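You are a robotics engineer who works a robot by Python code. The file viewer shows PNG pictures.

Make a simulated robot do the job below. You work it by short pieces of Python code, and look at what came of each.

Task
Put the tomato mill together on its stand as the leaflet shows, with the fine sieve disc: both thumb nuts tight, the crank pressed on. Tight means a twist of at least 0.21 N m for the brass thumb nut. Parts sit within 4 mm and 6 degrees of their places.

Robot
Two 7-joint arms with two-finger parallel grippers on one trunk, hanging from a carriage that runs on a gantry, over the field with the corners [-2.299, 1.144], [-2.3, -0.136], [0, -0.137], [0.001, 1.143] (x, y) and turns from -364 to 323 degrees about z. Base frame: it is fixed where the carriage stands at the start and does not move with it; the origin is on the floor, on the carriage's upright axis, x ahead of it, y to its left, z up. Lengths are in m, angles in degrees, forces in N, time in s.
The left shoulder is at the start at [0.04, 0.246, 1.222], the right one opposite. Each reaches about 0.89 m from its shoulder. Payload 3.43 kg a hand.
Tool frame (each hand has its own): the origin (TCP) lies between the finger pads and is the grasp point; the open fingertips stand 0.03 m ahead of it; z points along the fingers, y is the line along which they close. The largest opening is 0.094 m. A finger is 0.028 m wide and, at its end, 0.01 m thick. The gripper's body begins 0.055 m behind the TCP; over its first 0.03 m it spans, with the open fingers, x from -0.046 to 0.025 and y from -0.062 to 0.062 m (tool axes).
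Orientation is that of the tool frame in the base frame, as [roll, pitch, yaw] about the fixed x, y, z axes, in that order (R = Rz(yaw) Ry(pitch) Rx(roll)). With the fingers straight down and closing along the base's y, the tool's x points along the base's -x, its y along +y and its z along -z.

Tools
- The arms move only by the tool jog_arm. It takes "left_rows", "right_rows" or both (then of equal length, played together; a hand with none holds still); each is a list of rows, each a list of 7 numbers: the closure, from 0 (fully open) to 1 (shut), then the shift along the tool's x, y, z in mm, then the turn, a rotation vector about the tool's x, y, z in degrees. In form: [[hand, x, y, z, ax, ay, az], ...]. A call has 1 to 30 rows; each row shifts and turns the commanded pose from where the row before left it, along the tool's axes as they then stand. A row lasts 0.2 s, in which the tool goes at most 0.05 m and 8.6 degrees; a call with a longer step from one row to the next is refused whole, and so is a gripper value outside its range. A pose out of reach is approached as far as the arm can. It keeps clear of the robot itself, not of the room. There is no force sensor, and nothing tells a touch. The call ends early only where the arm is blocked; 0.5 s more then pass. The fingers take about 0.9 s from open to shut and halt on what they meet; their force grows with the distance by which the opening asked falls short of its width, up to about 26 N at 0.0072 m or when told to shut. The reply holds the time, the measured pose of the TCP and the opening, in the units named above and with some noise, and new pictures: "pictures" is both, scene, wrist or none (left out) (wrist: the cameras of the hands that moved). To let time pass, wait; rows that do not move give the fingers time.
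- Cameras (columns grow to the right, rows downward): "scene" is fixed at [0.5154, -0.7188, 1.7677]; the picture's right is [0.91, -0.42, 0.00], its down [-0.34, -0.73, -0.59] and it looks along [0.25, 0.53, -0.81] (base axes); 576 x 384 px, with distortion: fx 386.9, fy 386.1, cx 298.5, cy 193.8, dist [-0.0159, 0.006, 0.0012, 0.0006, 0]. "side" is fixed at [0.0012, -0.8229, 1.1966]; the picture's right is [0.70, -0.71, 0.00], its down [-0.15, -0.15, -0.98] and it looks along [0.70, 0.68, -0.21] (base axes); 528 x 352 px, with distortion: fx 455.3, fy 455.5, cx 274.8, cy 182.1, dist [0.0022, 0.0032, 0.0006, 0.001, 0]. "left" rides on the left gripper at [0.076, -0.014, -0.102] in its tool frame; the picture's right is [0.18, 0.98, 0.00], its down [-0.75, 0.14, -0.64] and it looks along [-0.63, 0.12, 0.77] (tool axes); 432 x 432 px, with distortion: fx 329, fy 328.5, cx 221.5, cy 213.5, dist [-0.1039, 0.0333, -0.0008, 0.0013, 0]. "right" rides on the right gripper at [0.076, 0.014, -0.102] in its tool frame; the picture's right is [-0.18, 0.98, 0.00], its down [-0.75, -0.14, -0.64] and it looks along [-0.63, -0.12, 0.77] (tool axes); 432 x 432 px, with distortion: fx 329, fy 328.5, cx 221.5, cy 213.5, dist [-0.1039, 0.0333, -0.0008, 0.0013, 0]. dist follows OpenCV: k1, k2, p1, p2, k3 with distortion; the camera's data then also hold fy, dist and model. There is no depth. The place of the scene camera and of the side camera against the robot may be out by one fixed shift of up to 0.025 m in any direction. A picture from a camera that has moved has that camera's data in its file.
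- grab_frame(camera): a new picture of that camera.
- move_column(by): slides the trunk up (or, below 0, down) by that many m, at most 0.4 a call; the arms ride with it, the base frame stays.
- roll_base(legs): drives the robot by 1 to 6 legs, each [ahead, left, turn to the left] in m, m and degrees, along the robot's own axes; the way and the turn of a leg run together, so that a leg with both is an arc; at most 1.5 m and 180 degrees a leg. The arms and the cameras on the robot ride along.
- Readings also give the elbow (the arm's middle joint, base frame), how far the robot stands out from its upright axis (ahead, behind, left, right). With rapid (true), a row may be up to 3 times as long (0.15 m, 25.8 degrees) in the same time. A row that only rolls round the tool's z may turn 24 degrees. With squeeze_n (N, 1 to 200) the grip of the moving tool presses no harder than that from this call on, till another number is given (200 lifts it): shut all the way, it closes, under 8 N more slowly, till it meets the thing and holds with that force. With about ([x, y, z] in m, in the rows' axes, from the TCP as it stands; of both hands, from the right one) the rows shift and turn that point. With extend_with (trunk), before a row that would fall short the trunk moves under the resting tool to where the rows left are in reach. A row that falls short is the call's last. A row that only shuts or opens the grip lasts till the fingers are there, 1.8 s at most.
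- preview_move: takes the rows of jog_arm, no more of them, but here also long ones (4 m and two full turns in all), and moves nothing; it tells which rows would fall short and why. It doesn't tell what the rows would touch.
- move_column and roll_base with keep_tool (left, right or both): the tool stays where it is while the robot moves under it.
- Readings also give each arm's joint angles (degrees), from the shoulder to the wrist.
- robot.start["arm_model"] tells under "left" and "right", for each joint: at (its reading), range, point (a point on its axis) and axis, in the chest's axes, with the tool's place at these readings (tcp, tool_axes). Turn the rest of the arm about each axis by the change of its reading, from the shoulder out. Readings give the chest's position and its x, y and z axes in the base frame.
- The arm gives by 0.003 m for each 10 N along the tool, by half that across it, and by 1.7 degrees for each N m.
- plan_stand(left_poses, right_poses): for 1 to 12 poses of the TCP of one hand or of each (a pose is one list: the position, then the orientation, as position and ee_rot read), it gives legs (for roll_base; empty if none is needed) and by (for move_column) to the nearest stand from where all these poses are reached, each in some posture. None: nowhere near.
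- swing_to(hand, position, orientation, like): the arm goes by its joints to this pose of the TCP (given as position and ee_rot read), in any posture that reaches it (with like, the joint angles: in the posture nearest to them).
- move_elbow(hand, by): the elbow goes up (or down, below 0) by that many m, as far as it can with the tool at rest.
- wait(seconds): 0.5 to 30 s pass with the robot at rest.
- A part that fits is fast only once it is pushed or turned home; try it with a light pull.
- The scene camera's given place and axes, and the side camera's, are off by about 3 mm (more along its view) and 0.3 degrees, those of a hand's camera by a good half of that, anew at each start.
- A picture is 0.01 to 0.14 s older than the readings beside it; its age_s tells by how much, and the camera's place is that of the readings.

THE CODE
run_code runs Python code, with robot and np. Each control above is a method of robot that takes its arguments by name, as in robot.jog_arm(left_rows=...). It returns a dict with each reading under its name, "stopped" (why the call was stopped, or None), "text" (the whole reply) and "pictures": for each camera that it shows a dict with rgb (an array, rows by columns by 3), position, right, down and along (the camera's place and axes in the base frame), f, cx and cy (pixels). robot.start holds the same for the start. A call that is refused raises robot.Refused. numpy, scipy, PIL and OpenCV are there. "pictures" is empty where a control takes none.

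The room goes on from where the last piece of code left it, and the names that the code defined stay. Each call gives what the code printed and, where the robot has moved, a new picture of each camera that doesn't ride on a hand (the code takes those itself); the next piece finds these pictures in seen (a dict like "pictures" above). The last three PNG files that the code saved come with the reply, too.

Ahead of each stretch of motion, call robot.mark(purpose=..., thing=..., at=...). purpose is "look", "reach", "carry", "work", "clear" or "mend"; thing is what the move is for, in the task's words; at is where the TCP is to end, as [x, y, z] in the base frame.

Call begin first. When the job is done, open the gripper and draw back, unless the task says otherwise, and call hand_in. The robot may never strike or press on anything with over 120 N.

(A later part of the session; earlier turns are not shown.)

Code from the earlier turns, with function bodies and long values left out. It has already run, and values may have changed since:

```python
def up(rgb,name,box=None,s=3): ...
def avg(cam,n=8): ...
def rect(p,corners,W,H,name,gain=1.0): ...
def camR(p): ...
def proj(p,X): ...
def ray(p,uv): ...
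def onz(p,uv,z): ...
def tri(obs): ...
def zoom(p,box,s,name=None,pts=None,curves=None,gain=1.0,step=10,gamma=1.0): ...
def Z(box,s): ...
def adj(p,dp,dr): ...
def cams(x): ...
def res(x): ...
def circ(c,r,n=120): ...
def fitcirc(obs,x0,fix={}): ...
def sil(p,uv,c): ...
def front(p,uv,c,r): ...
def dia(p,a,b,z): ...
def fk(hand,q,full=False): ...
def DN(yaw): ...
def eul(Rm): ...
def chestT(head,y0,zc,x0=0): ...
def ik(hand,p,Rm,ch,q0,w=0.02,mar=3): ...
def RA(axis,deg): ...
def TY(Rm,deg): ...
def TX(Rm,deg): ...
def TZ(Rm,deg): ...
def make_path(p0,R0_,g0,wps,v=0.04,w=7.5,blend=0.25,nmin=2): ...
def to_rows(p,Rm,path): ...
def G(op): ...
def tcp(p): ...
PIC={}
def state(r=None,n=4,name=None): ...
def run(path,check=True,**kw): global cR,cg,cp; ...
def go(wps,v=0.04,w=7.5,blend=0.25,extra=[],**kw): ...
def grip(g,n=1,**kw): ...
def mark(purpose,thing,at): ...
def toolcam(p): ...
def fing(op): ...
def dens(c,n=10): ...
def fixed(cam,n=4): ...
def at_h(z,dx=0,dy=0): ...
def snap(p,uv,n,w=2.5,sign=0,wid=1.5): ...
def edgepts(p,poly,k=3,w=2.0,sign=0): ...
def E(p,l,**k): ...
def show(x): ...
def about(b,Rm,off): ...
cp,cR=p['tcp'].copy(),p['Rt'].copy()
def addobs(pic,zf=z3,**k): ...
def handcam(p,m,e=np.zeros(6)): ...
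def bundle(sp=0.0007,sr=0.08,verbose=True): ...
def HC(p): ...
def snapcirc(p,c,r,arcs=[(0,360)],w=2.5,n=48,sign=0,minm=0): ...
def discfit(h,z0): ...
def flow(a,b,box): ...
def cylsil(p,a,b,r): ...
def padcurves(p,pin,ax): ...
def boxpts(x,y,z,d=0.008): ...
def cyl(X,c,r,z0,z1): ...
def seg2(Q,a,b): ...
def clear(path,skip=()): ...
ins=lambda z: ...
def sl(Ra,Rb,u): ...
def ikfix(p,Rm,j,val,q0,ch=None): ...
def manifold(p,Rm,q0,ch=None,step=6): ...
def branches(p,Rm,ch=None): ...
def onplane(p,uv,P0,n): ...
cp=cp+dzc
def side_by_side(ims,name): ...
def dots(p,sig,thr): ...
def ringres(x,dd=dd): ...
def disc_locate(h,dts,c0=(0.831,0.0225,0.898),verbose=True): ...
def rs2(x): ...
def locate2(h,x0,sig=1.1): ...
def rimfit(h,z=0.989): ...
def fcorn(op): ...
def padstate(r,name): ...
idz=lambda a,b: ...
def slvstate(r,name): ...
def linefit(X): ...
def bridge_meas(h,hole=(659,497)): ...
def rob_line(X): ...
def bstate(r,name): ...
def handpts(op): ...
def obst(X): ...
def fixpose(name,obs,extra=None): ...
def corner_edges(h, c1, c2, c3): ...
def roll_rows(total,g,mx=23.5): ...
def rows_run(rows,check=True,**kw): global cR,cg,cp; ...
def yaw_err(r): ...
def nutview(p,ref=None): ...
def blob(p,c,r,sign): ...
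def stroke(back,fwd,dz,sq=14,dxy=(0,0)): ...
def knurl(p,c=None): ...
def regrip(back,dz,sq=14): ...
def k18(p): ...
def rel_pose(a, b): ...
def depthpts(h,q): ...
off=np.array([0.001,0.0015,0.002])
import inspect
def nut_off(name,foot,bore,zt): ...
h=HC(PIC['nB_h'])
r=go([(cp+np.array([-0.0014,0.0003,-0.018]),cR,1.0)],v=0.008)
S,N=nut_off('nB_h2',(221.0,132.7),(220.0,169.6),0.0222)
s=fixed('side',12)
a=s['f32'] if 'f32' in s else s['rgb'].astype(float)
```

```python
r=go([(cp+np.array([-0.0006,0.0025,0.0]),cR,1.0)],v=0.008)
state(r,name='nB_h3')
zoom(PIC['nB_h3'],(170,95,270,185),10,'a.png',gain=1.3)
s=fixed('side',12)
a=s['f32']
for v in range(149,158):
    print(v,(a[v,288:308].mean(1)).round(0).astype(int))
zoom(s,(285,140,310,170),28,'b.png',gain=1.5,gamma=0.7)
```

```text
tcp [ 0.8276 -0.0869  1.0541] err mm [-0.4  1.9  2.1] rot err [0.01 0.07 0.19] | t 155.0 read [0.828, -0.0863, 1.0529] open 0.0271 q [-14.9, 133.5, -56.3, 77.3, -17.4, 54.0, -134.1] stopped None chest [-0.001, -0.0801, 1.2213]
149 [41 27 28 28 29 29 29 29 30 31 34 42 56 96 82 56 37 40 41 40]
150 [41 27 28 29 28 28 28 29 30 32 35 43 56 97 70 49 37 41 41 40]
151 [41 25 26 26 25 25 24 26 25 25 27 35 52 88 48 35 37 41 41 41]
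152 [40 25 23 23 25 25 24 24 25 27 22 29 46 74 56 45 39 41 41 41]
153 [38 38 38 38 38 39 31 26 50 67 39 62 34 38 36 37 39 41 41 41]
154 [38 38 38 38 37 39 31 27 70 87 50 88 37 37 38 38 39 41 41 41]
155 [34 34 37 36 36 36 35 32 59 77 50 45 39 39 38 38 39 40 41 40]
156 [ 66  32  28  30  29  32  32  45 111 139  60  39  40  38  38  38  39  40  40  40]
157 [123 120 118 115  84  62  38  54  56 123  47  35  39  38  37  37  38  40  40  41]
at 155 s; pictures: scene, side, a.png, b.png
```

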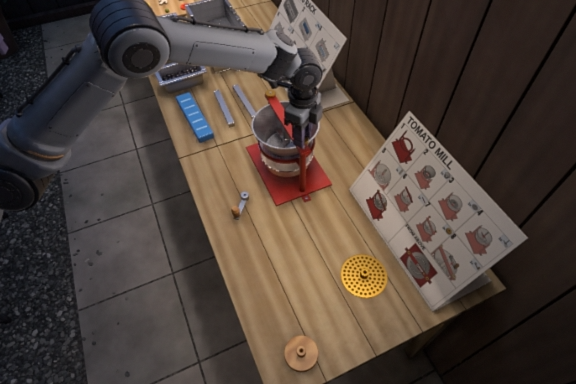

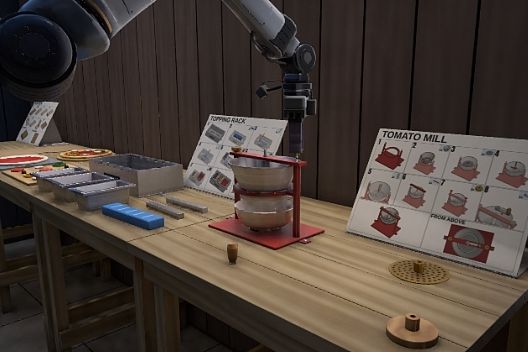

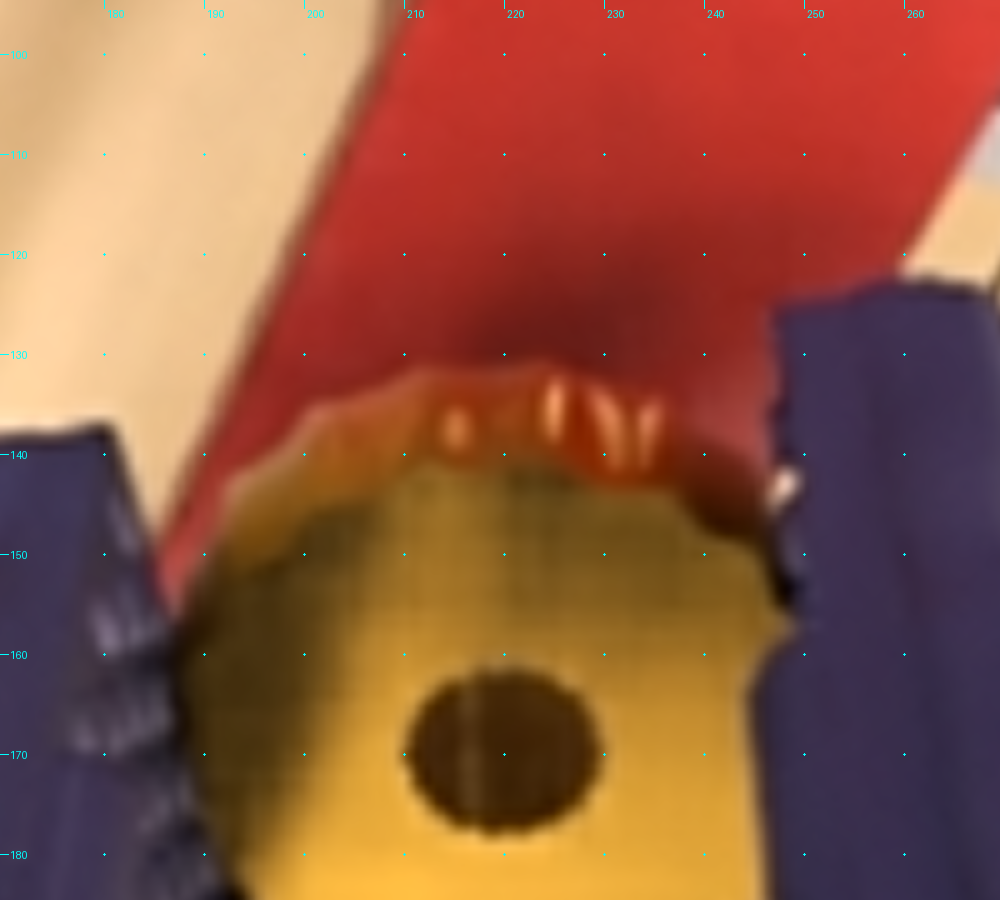

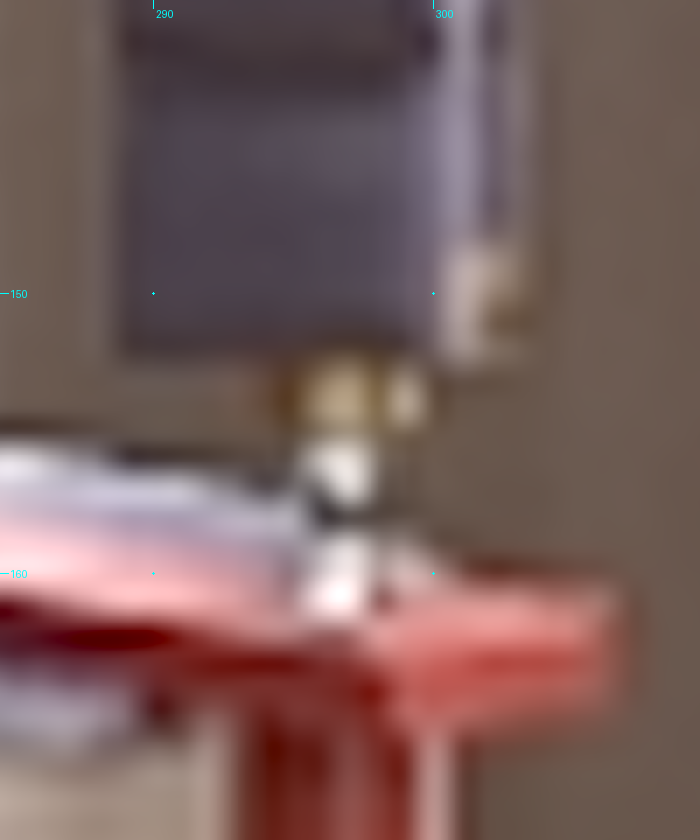

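```python
r=go([(cp+np.array([0.0,-0.0004,-0.0135]),cR,1.0)],v=0.004)
state(r,name='nB_h4')
print(cp)
zoom(PIC['nB_h4'],(170,110,270,200),10,'a.png',gain=1.3)
zoom(PIC['nA_h4'],(170,110,270,200),10,'c.png',gain=1.3)
s=fixed('side',12)
zoom(s,(285,140,310,170),28,'b.png',gain=1.5,gamma=0.7)
```

```text
tcp [ 0.829  -0.0878  1.0407] err mm [1.1 1.4 2.2] rot err [-0.06  0.11  0.14] | t 156.3 read [0.8285, -0.0883, 1.0407] open 0.0273 q [-15.6, 132.4, -55.9, 77.4, -17.2, 52.6, -133.8] stopped None chest [0.0002, -0.079, 1.2208]
[ 0.8279 -0.0892  1.0385]
at 156 s; pictures: scene, side, a.png, c.png, b.png
```

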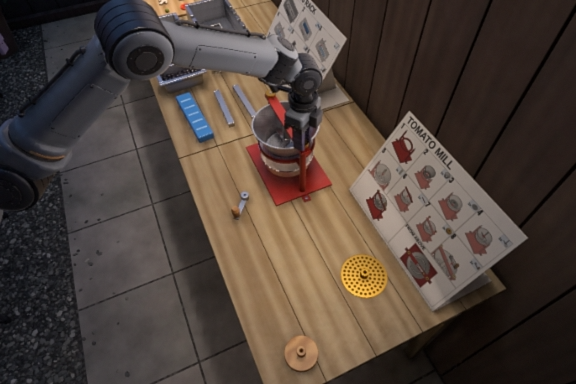

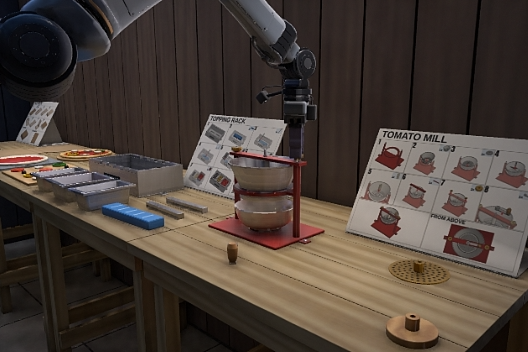

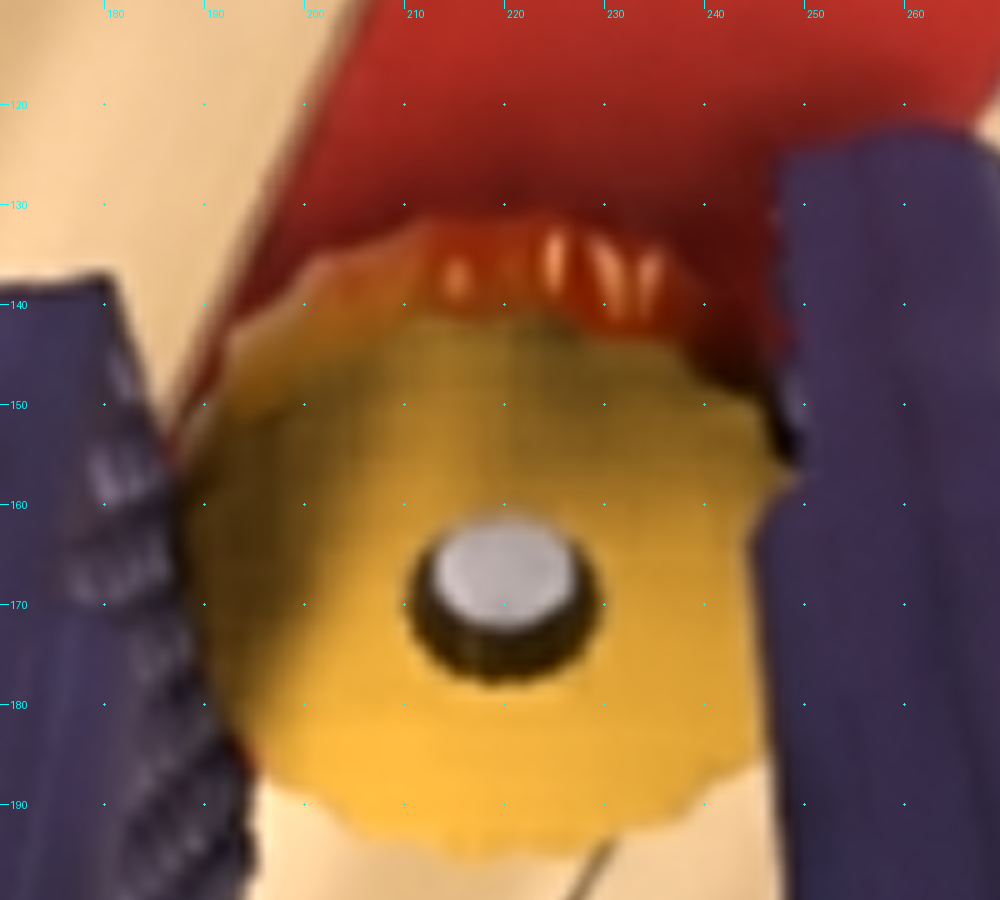

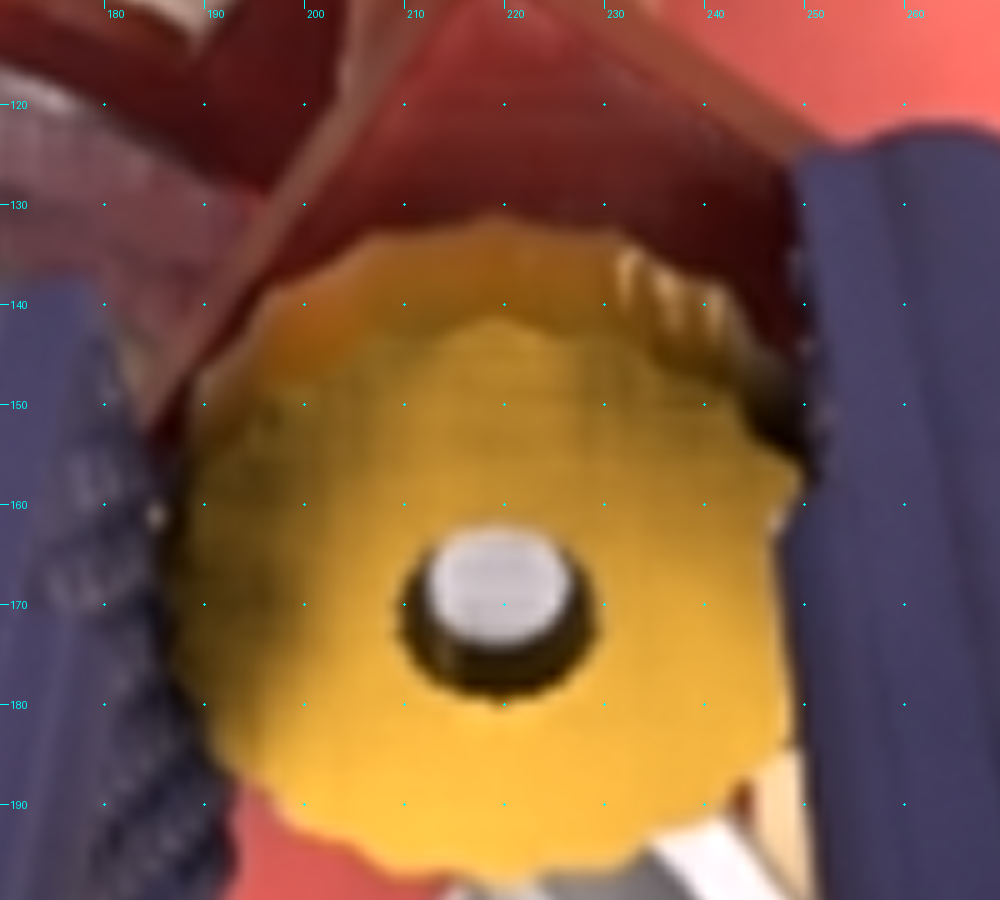

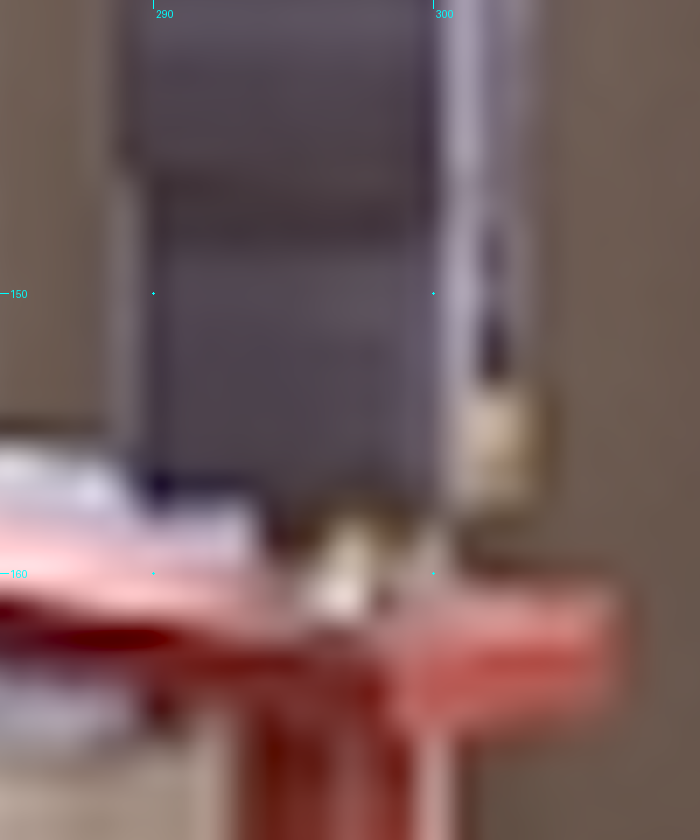

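```python
import dis
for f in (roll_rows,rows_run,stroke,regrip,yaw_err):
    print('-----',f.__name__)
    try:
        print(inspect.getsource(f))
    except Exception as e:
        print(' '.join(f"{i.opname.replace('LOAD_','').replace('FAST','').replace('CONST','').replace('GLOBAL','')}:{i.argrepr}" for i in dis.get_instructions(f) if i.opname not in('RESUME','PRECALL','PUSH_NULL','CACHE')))
rows=roll_rows(295,1.0)
print(len(rows),rows[:2],rows[-1])
print(robot.preview_move(right_rows=rows)['text'][:600])
clear([(cp,DN(a),1.0) for a in np.arange(140,-181,-10)])
clear([(cp,DN(a),G(0.04)) for a in np.arange(140,-181,-10)])
```

```text
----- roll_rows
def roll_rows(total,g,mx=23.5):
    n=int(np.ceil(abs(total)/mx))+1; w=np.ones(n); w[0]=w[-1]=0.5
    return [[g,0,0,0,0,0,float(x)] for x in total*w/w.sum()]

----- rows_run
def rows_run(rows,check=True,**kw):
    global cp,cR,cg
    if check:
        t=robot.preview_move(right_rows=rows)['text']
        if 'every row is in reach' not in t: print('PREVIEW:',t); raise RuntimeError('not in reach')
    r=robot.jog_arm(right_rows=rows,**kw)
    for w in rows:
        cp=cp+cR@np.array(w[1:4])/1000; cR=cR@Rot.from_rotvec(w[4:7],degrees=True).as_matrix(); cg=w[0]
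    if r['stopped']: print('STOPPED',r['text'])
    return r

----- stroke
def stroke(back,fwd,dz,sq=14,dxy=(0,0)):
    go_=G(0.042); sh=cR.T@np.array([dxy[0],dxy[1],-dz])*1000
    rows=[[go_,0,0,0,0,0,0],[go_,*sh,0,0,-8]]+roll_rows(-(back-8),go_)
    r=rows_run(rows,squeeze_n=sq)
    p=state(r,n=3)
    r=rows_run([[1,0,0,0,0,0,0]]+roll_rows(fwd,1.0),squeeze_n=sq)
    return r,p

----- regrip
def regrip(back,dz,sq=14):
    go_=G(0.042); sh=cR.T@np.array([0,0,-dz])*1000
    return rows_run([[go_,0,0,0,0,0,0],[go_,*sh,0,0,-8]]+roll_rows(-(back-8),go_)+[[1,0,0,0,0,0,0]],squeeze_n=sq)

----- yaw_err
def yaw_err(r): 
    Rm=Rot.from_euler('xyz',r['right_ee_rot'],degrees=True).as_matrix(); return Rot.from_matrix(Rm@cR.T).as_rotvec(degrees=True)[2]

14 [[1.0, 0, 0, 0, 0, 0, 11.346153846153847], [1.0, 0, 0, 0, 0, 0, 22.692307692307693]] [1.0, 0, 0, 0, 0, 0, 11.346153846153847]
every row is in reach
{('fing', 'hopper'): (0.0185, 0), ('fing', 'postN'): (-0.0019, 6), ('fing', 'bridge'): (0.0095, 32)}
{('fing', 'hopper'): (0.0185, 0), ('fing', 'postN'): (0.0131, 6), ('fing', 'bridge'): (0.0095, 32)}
at 156 s; pictures: scene, side
```

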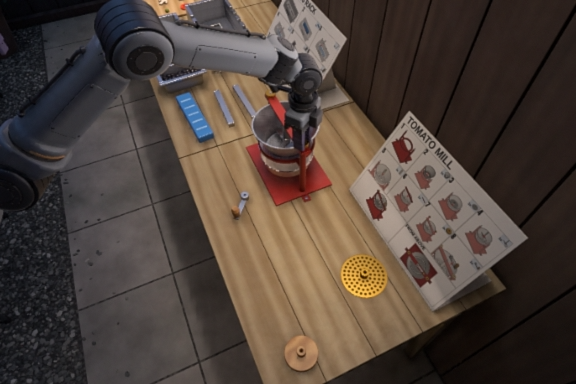

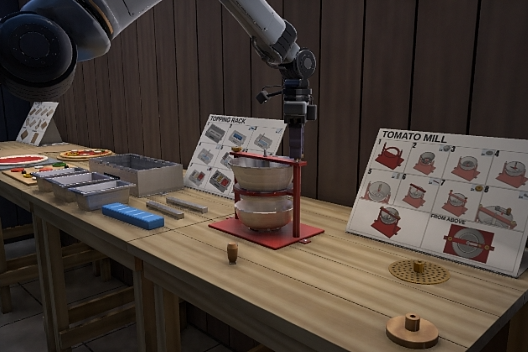

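```python
print(robot.start['arm_model']['right'] if False else '')
mark('work','thumb nut',list(cp+off))
r=rows_run(roll_rows(295,1.0),squeeze_n=14)
p=state(r,name='nB_s1'); print('yaw err',yaw_err(r),'stud',blob(PIC['nB_s1'],(219.3,168),11,1),'k18',k18(PIC['nB_s1']),k18(PIC['nB_h4']))
zoom(PIC['nB_s1'],(170,110,270,200),10,'a.png',gain=1.3)
```

```text
tcp [ 0.8291 -0.0899  1.0403] err mm [ 1.1 -0.7  1.8] rot err [-0.26 -0.14  0.43] | t 159.5 read [0.8274, -0.0897, 1.0409] open 0.0273 q [3.3, 115.5, -36.1, 65.9, -70.7, 35.8, 125.3] stopped None chest [-0.0005, -0.0786, 1.2203]
yaw err 0.49973693137028313 stud (array([219.65, 167.49]), 6.64) k18 (0.29, -2.0) (0.27, -1.6)
at 160 s; pictures: scene, side, a.png
```

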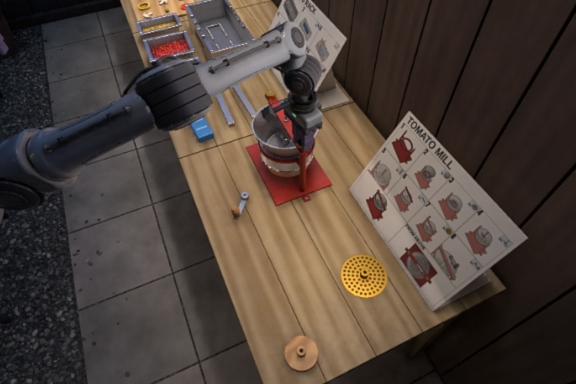

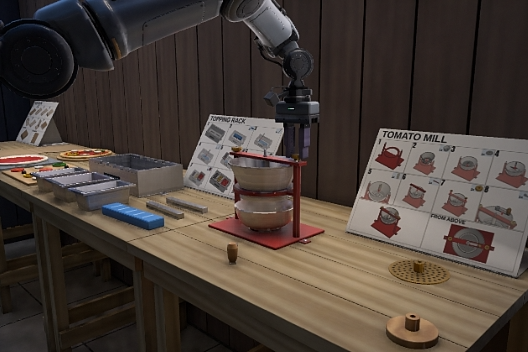

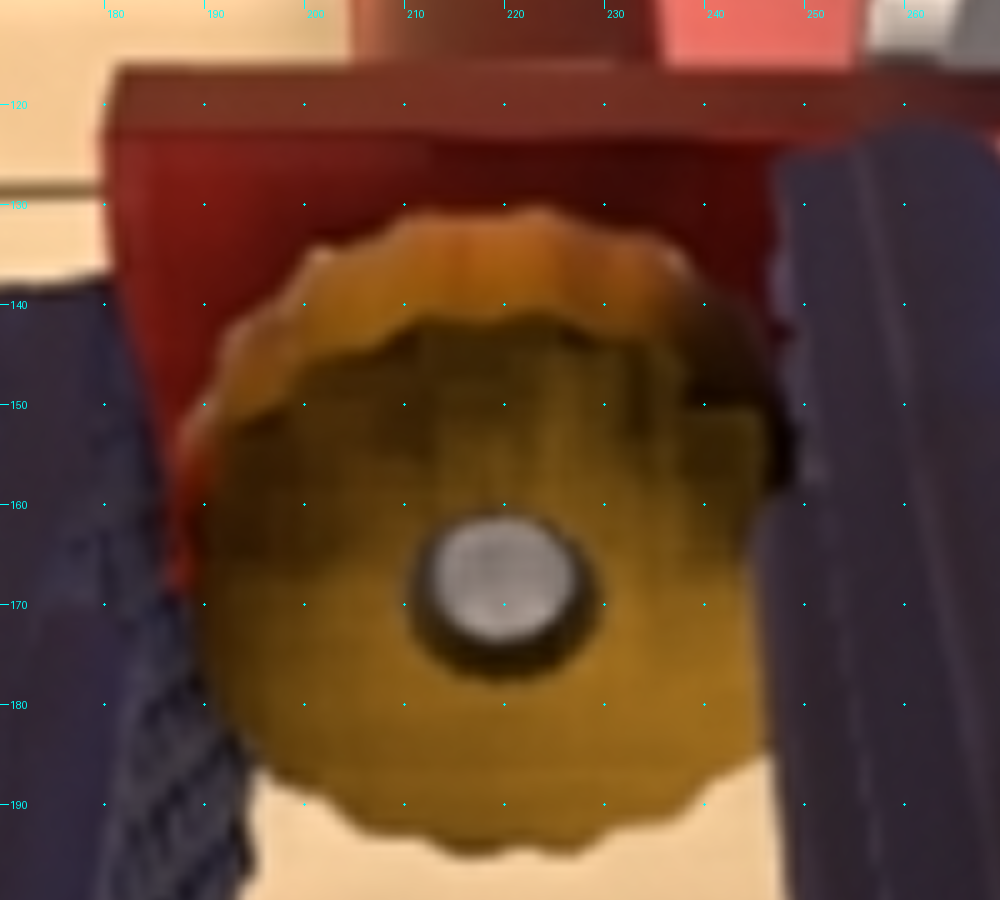

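```python
for n in ['nA_h4','nA_s1','nA_s2','nA_s3','nA_s4b','nA_s5_2','nB_h4']:
    print(n,blob(PIC[n],(219.3,169),11,1),HC(PIC[n])['tcp'].round(4))
r,po=stroke(315,320,0.0011)
state(r,name='nB_s2'); print('yaw err',yaw_err(r),'stud',blob(PIC['nB_s2'],(219.3,168),11,1),'k18',k18(PIC['nB_s2']))
zoom(PIC['nB_s2'],(170,110,270,200),10,'a.png',gain=1.3)
```

```text
nA_h4 (array([219.31, 168.21]), 6.52) [0.83   0.1349 1.04  ]
nA_s1 (array([219.26, 169.02]), 6.63) [0.8291 0.135  1.0381]
nA_s2 (array([219.14, 170.15]), 6.79) [0.8299 0.1347 1.0371]
nA_s3 (array([218.85, 170.  ]), 6.72) [0.83   0.1339 1.0339]
nA_s4b (array([219.04, 170.64]), 6.57) [0.8295 0.1339 1.0348]
nA_s5_2 (array([218.37, 168.52]), 7.93) [0.8305 0.1357 1.0349]
nB_h4 (array([219.89, 166.97]), 6.25) [ 0.829  -0.0878  1.0407]
tcp [ 0.8289 -0.0868  1.0408] err mm [0.9 2.4 3.4] rot err [ 0.07 -0.1   0.65] | t 163.8 read [0.8284, -0.0871, 1.0411] open 0.0422 q [-39.0, 138.3, -73.7, 73.7, 43.4, 48.1, -114.3] stopped None chest [-0.0001, -0.0788, 1.2192]
tcp [ 0.8286 -0.0885  1.039 ] err mm [0.6 0.7 1.6] rot err [-0.33  0.37 -0.07] | t 168.5 read [0.829, -0.0898, 1.0394] open 0.0275 q [2.3, 115.0, -35.2, 64.9, -71.6, 36.2, 129.9] stopped None chest [-0.0012, -0.0802, 1.2195]
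yaw err 0.001745329251982747 stud (array([219.82, 170.09]), 6.69) k18 (0.31, -8.1)
at 169 s; pictures: scene, side, a.png
```

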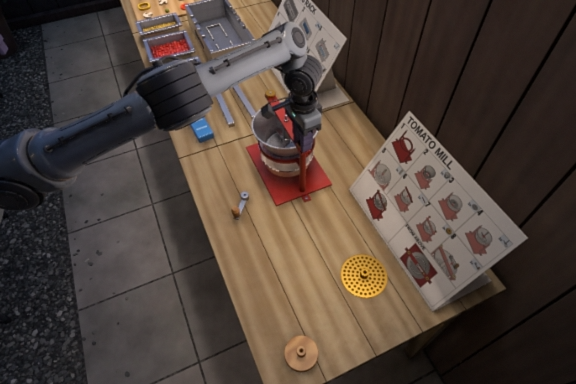

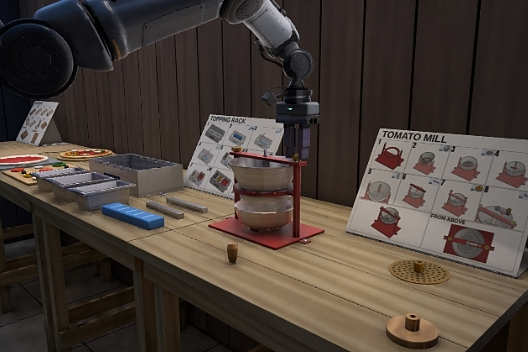

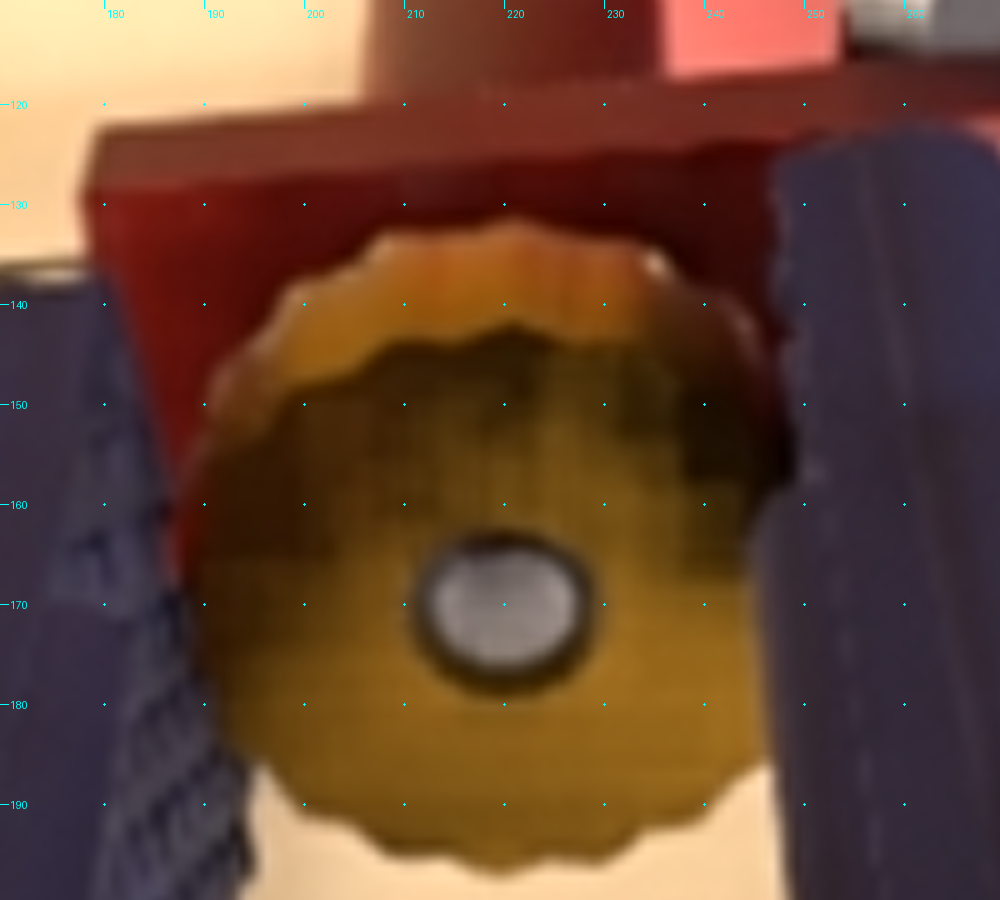

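```python
r,po=stroke(320,320,0.0012)
state(r,name='nB_s3'); print('yaw err',yaw_err(r),'stud',blob(PIC['nB_s3'],(219.3,170),11,1),'k18',k18(PIC['nB_s3']))
zoom(PIC['nB_s3'],(170,110,270,200),10,'a.png',gain=1.3)
```

```text
tcp [ 0.8293 -0.0881  1.0379] err mm [1.4 1.1 1.7] rot err [0.21 0.15 0.53] | t 172.8 read [0.8288, -0.088, 1.0374] open 0.0422 q [-38.3, 137.8, -73.0, 73.8, 41.9, 48.6, -115.3] stopped None chest [-0.0004, -0.0787, 1.2207]
tcp [ 0.8284 -0.0899  1.0371] err mm [ 0.5 -0.7  0.9] rot err [-0.19  0.02  0.18] | t 177.5 read [0.8283, -0.0887, 1.0375] open 0.0273 q [3.5, 114.8, -36.1, 65.8, -70.7, 35.2, 130.5] stopped None chest [-0.0011, -0.0805, 1.2222]
yaw err 0.2999987815282587 stud (array([219.8 , 170.98]), 6.6) k18 (0.29, 7.7)
at 178 s; pictures: scene, side, a.png
```

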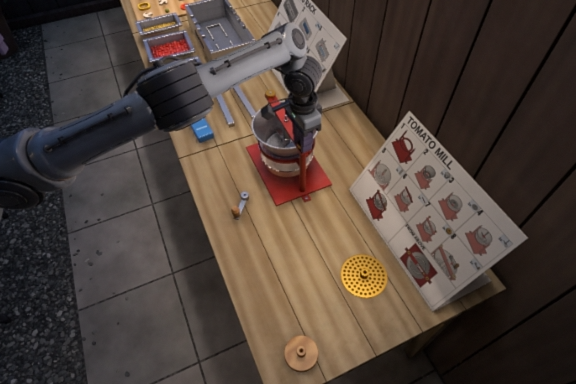

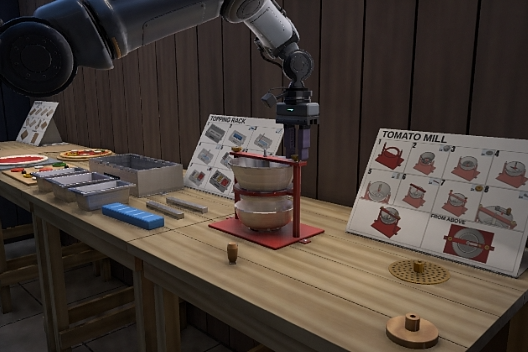

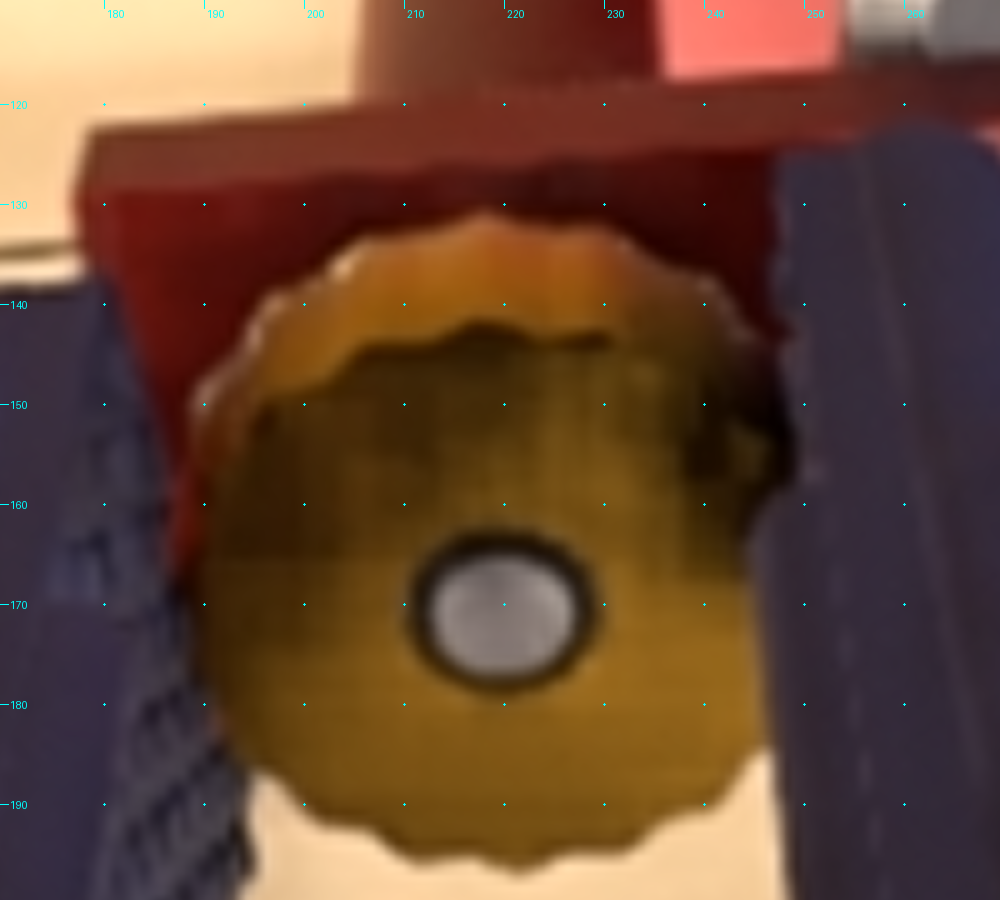

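```python
r,po=stroke(320,320,0.0011)
state(r,name='nB_s4'); print('yaw err',yaw_err(r),'stud',blob(PIC['nB_s4'],(219.3,170),11,1),'k18',k18(PIC['nB_s4']))
zoom(PIC['nB_s4'],(170,110,270,200),10,'a.png',gain=1.3)
zoom(PIC['nA_s4b'],(170,110,270,200),10,'b.png',gain=1.3)
zoom(PIC['nA_s5_4'],(170,110,270,200),10,'c.png',gain=1.3)
```

```text
tcp [ 0.8291 -0.0864  1.0379] err mm [1.2 2.7 2.8] rot err [ 0.04 -0.11  0.67] | t 181.8 read [0.83, -0.0866, 1.0377] open 0.0424 q [-39.9, 138.1, -73.7, 73.5, 44.3, 47.4, -113.7] stopped None chest [-0.0014, -0.0792, 1.2206]
tcp [ 0.8285 -0.0895  1.0363] err mm [ 0.6 -0.3  1.2] rot err [-0.37 -0.07 -0.22] | t 186.5 read [0.8303, -0.0903, 1.0365] open 0.0276 q [2.6, 115.1, -36.1, 65.9, -70.1, 35.7, 131.3] stopped None chest [0.0003, -0.0806, 1.2214]
yaw err -0.09999936537944268 stud (array([219.37, 170.83]), 6.54) k18 (0.33, 2.1)
at 186 s; pictures: scene, side, a.png, b.png, c.png
```

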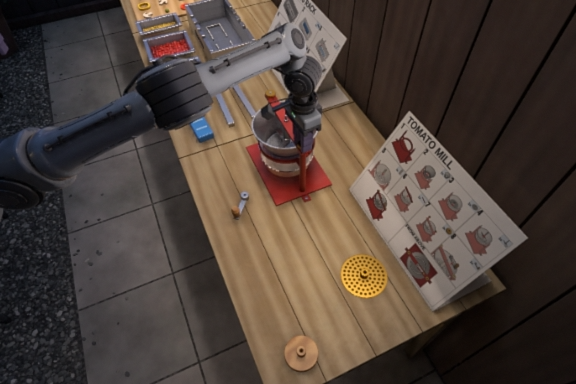

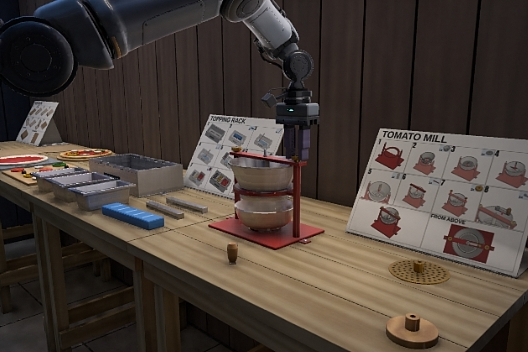

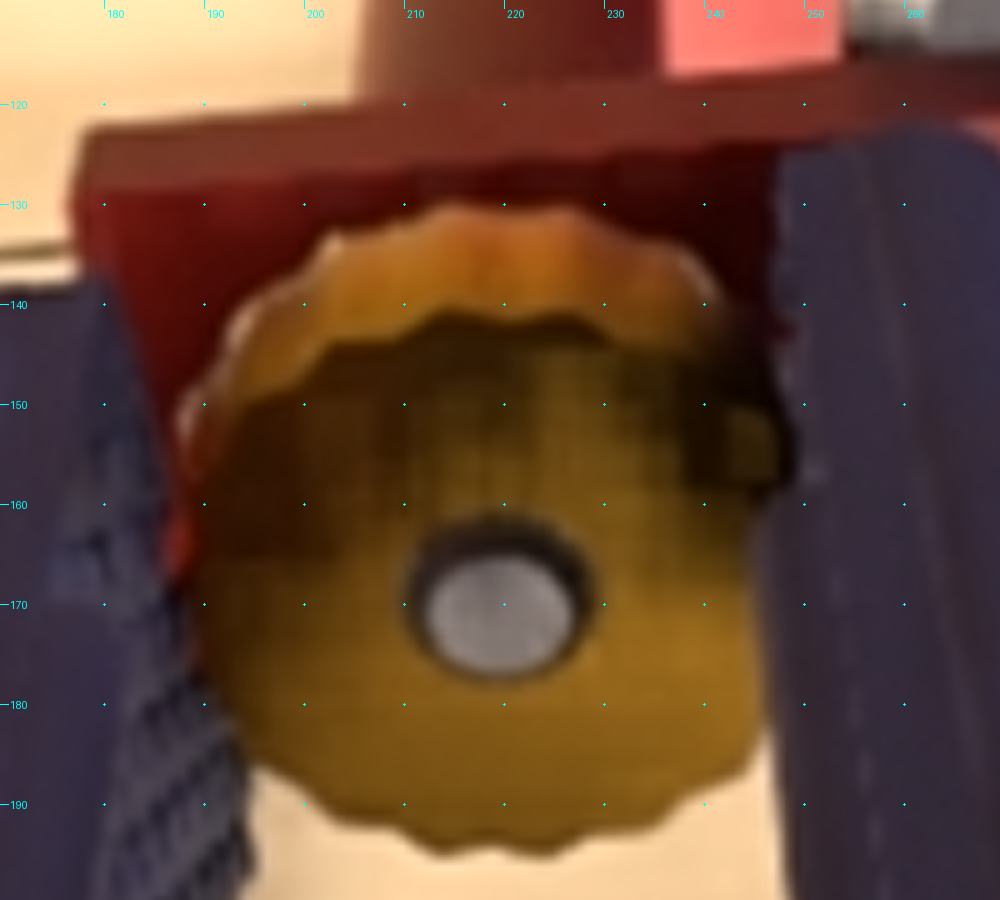

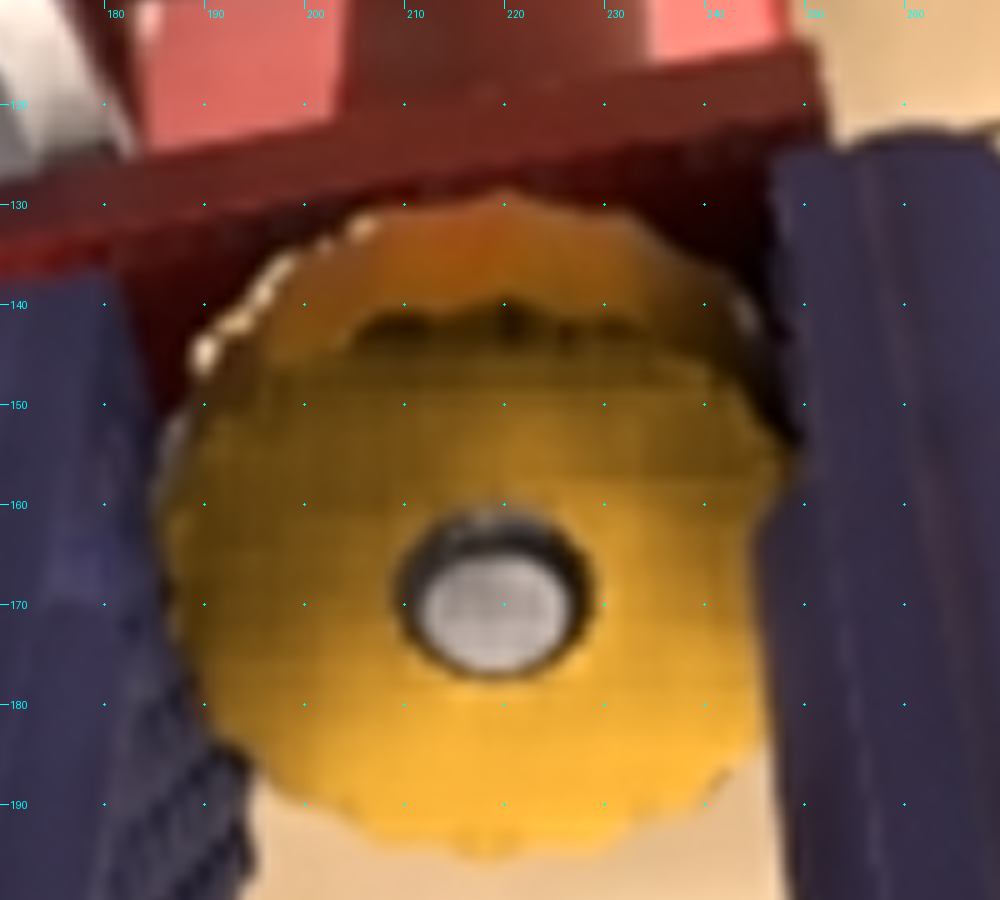

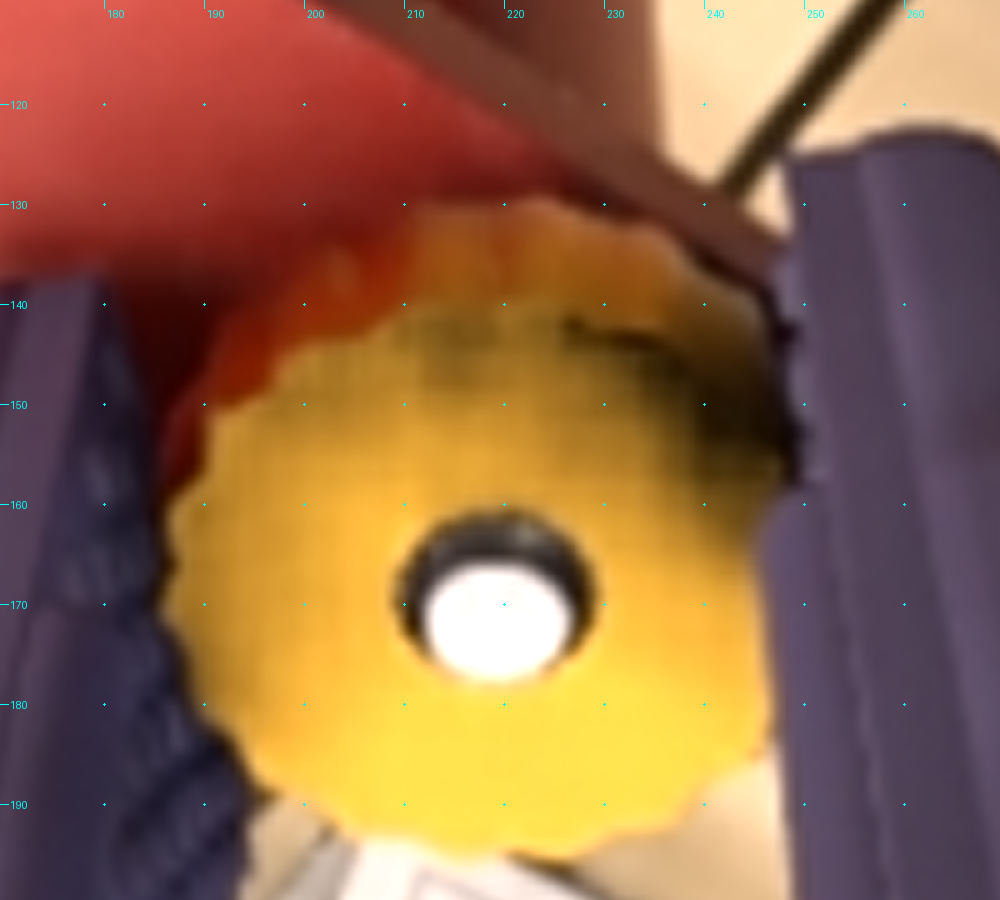

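```python
r=regrip(300,0.0010)
state(r,name='nB_s5_0'); print('yaw err',yaw_err(r),'k18',k18(PIC['nB_s5_0']))
r=rows_run(roll_rows(205,1.0),squeeze_n=14)
state(r,name='nB_s5_1'); print('yaw err',yaw_err(r),'stud',blob(PIC['nB_s5_1'],(219.3,170),11,1),'k18',k18(PIC['nB_s5_1']))
zoom(PIC['nB_s5_0'],(170,110,270,200),10,'a.png',gain=1.3)
zoom(PIC['nB_s5_1'],(170,110,270,200),10,'b.png',gain=1.3)
```

```text
tcp [ 0.8286 -0.0876  1.0373] err mm [0.6 1.6 3.2] rot err [0.32 0.27 0.09] | t 191.6 read [0.8279, -0.0879, 1.0376] open 0.0290 q [-36.5, 137.6, -71.8, 74.5, 38.0, 49.4, -97.5] stopped None chest [-0.0009, -0.0792, 1.2202]
yaw err 0.19999918768596642 k18 (0.34, 2.2)
tcp [ 0.8292 -0.0876  1.0365] err mm [1.2 1.5 2.4] rot err [-0.14 -0.1   0.52] | t 194.0 read [0.8288, -0.0868, 1.0361] open 0.0283 q [-8.1, 126.1, -47.9, 74.0, -40.6, 48.6, 55.1] stopped None chest [-0.001, -0.0791, 1.2197]
yaw err 0.5000000000000739 stud (array([217.06, 162.65]), 7.45) k18 (0.33, 7.4)
at 194 s; pictures: scene, side, a.png, b.png
```

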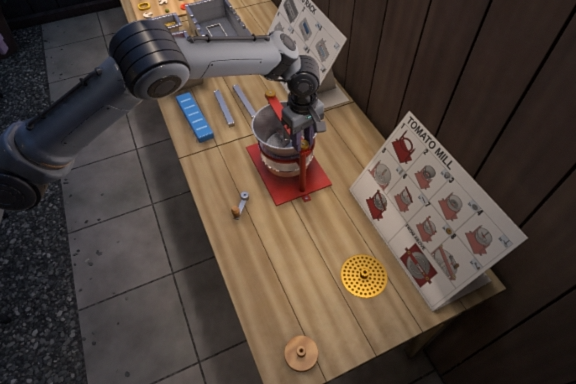

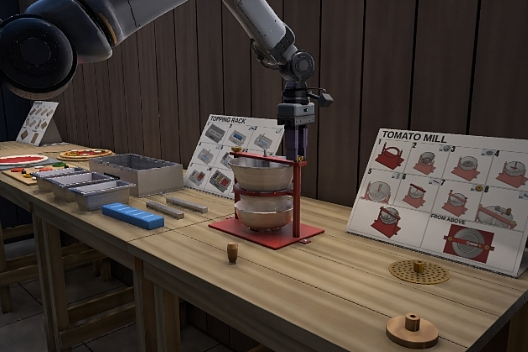

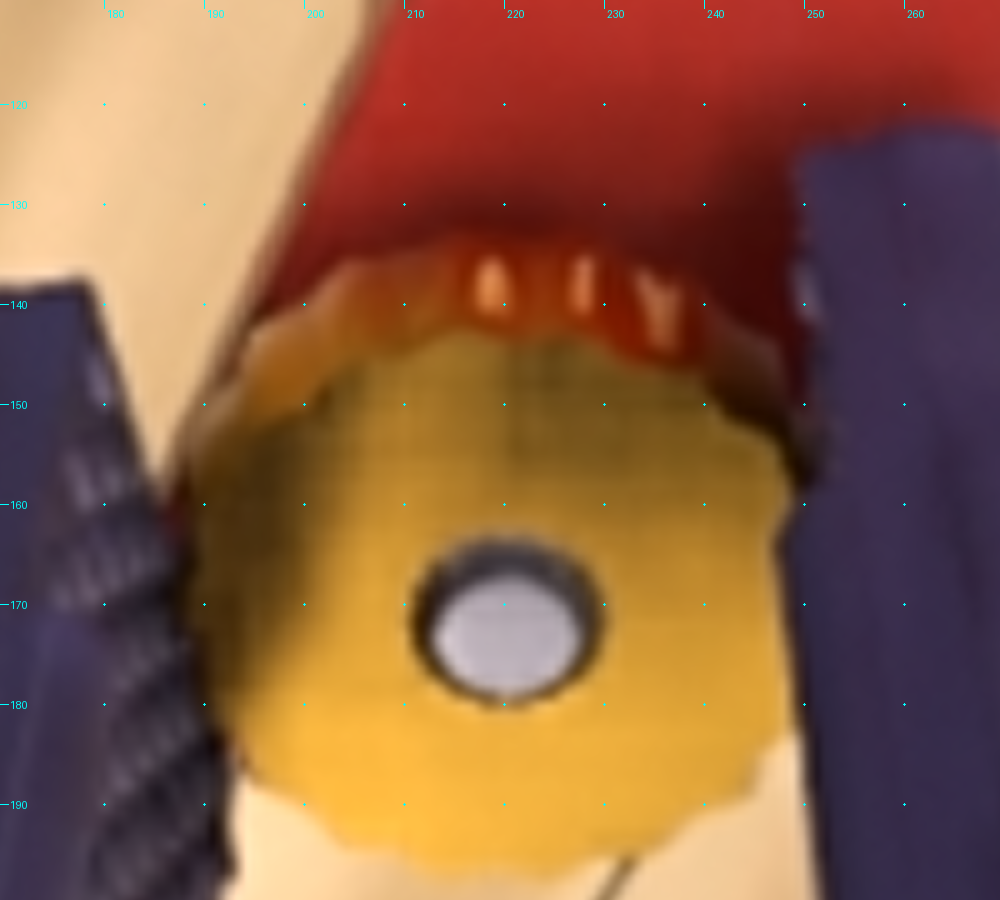

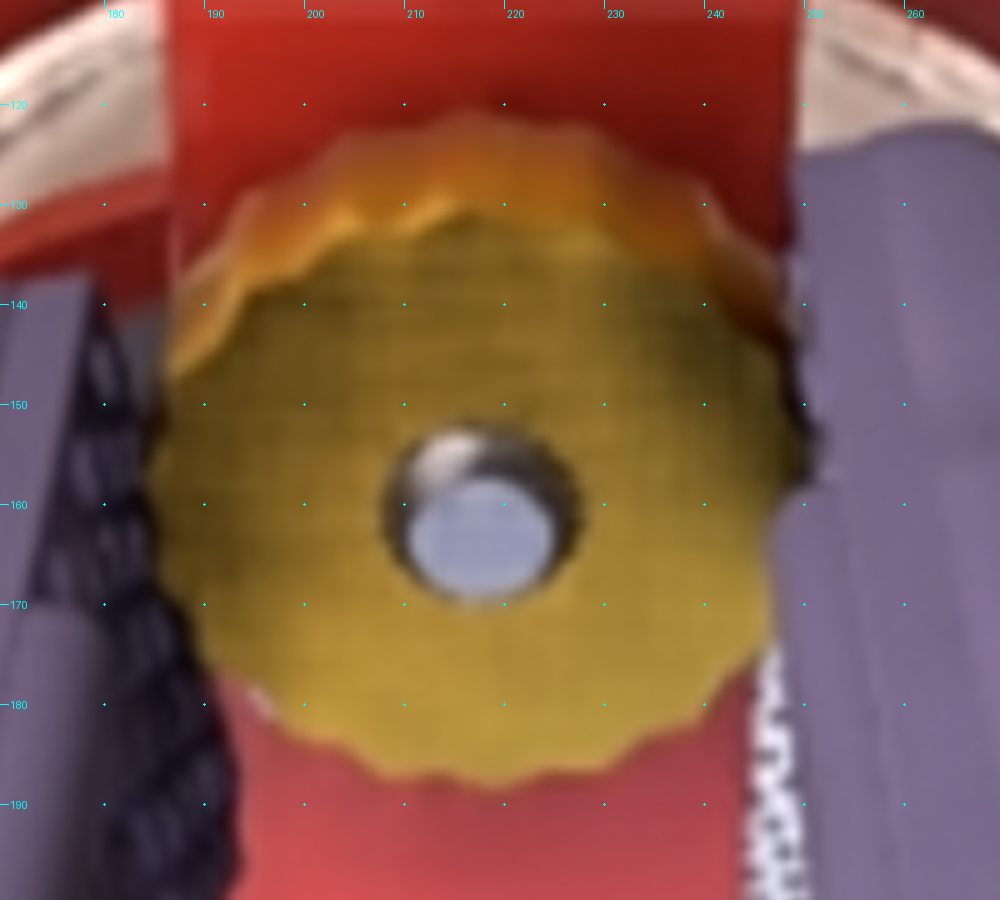

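```python
zoom(PIC['nB_s5_1'],(0,0,432,432),2,'a.png')
s=fixed('side',8); zoom(s,(215,125,320,175),9,'b.png',gain=1.3)
```

```text
at 194 s; pictures: a.png, b.png
```

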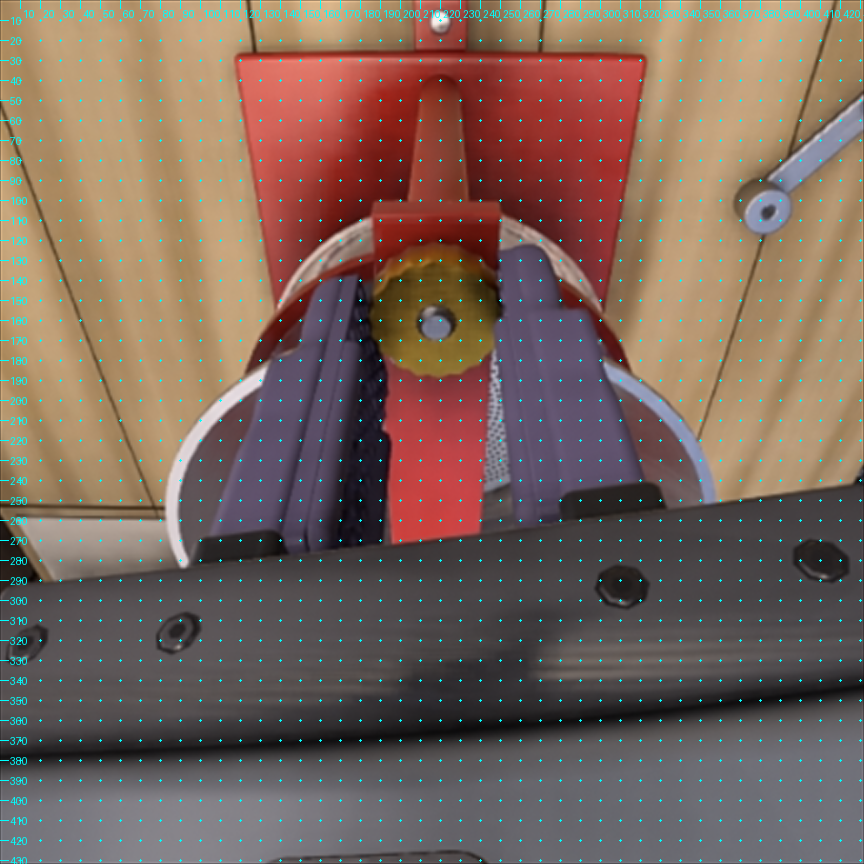

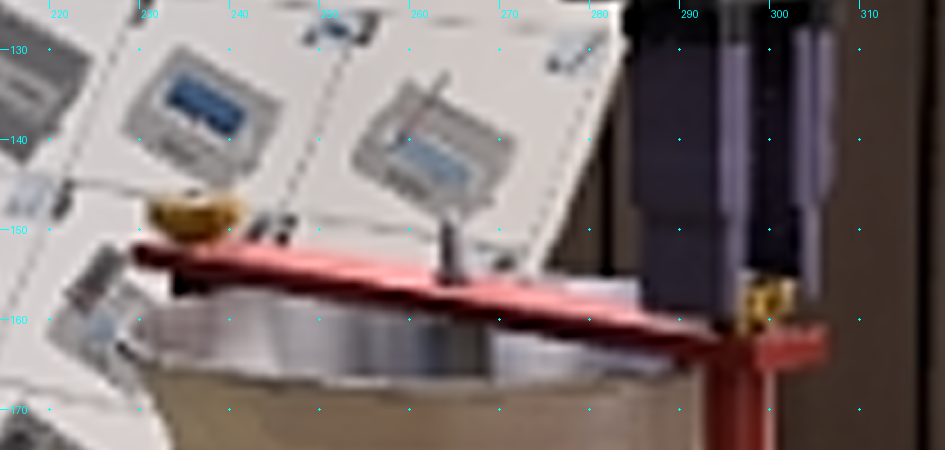

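```python
sh=cR.T@np.array([0.0003,-0.0015,0])*1000
rows=roll_rows(28,1.0,12)
for w in rows: w[1:4]=list(sh/len(rows))
r=rows_run(rows,squeeze_n=14)
state(r,name='nB_s5_2'); print('yaw err',yaw_err(r),'stud',blob(PIC['nB_s5_2'],(219.3,168),12,1),'k18',k18(PIC['nB_s5_2']))
zoom(PIC['nB_s5_2'],(170,110,270,200),10,'b.png',gain=1.3)
```

```text
tcp [ 0.8294 -0.0896  1.0365] err mm [1.4 1.1 2.4] rot err [ 0.23 -0.12  0.26] | t 195.2 read [0.8296, -0.089, 1.0361] open 0.0284 q [-3.9, 122.6, -44.6, 71.8, -51.1, 45.3, 76.2] stopped None chest [-0.001, -0.08, 1.2202]
yaw err 0.3999990861459253 stud (array([218.66, 168.19]), 7.01) k18 (0.3, -1.8)
at 195 s; pictures: scene, side, b.png
```

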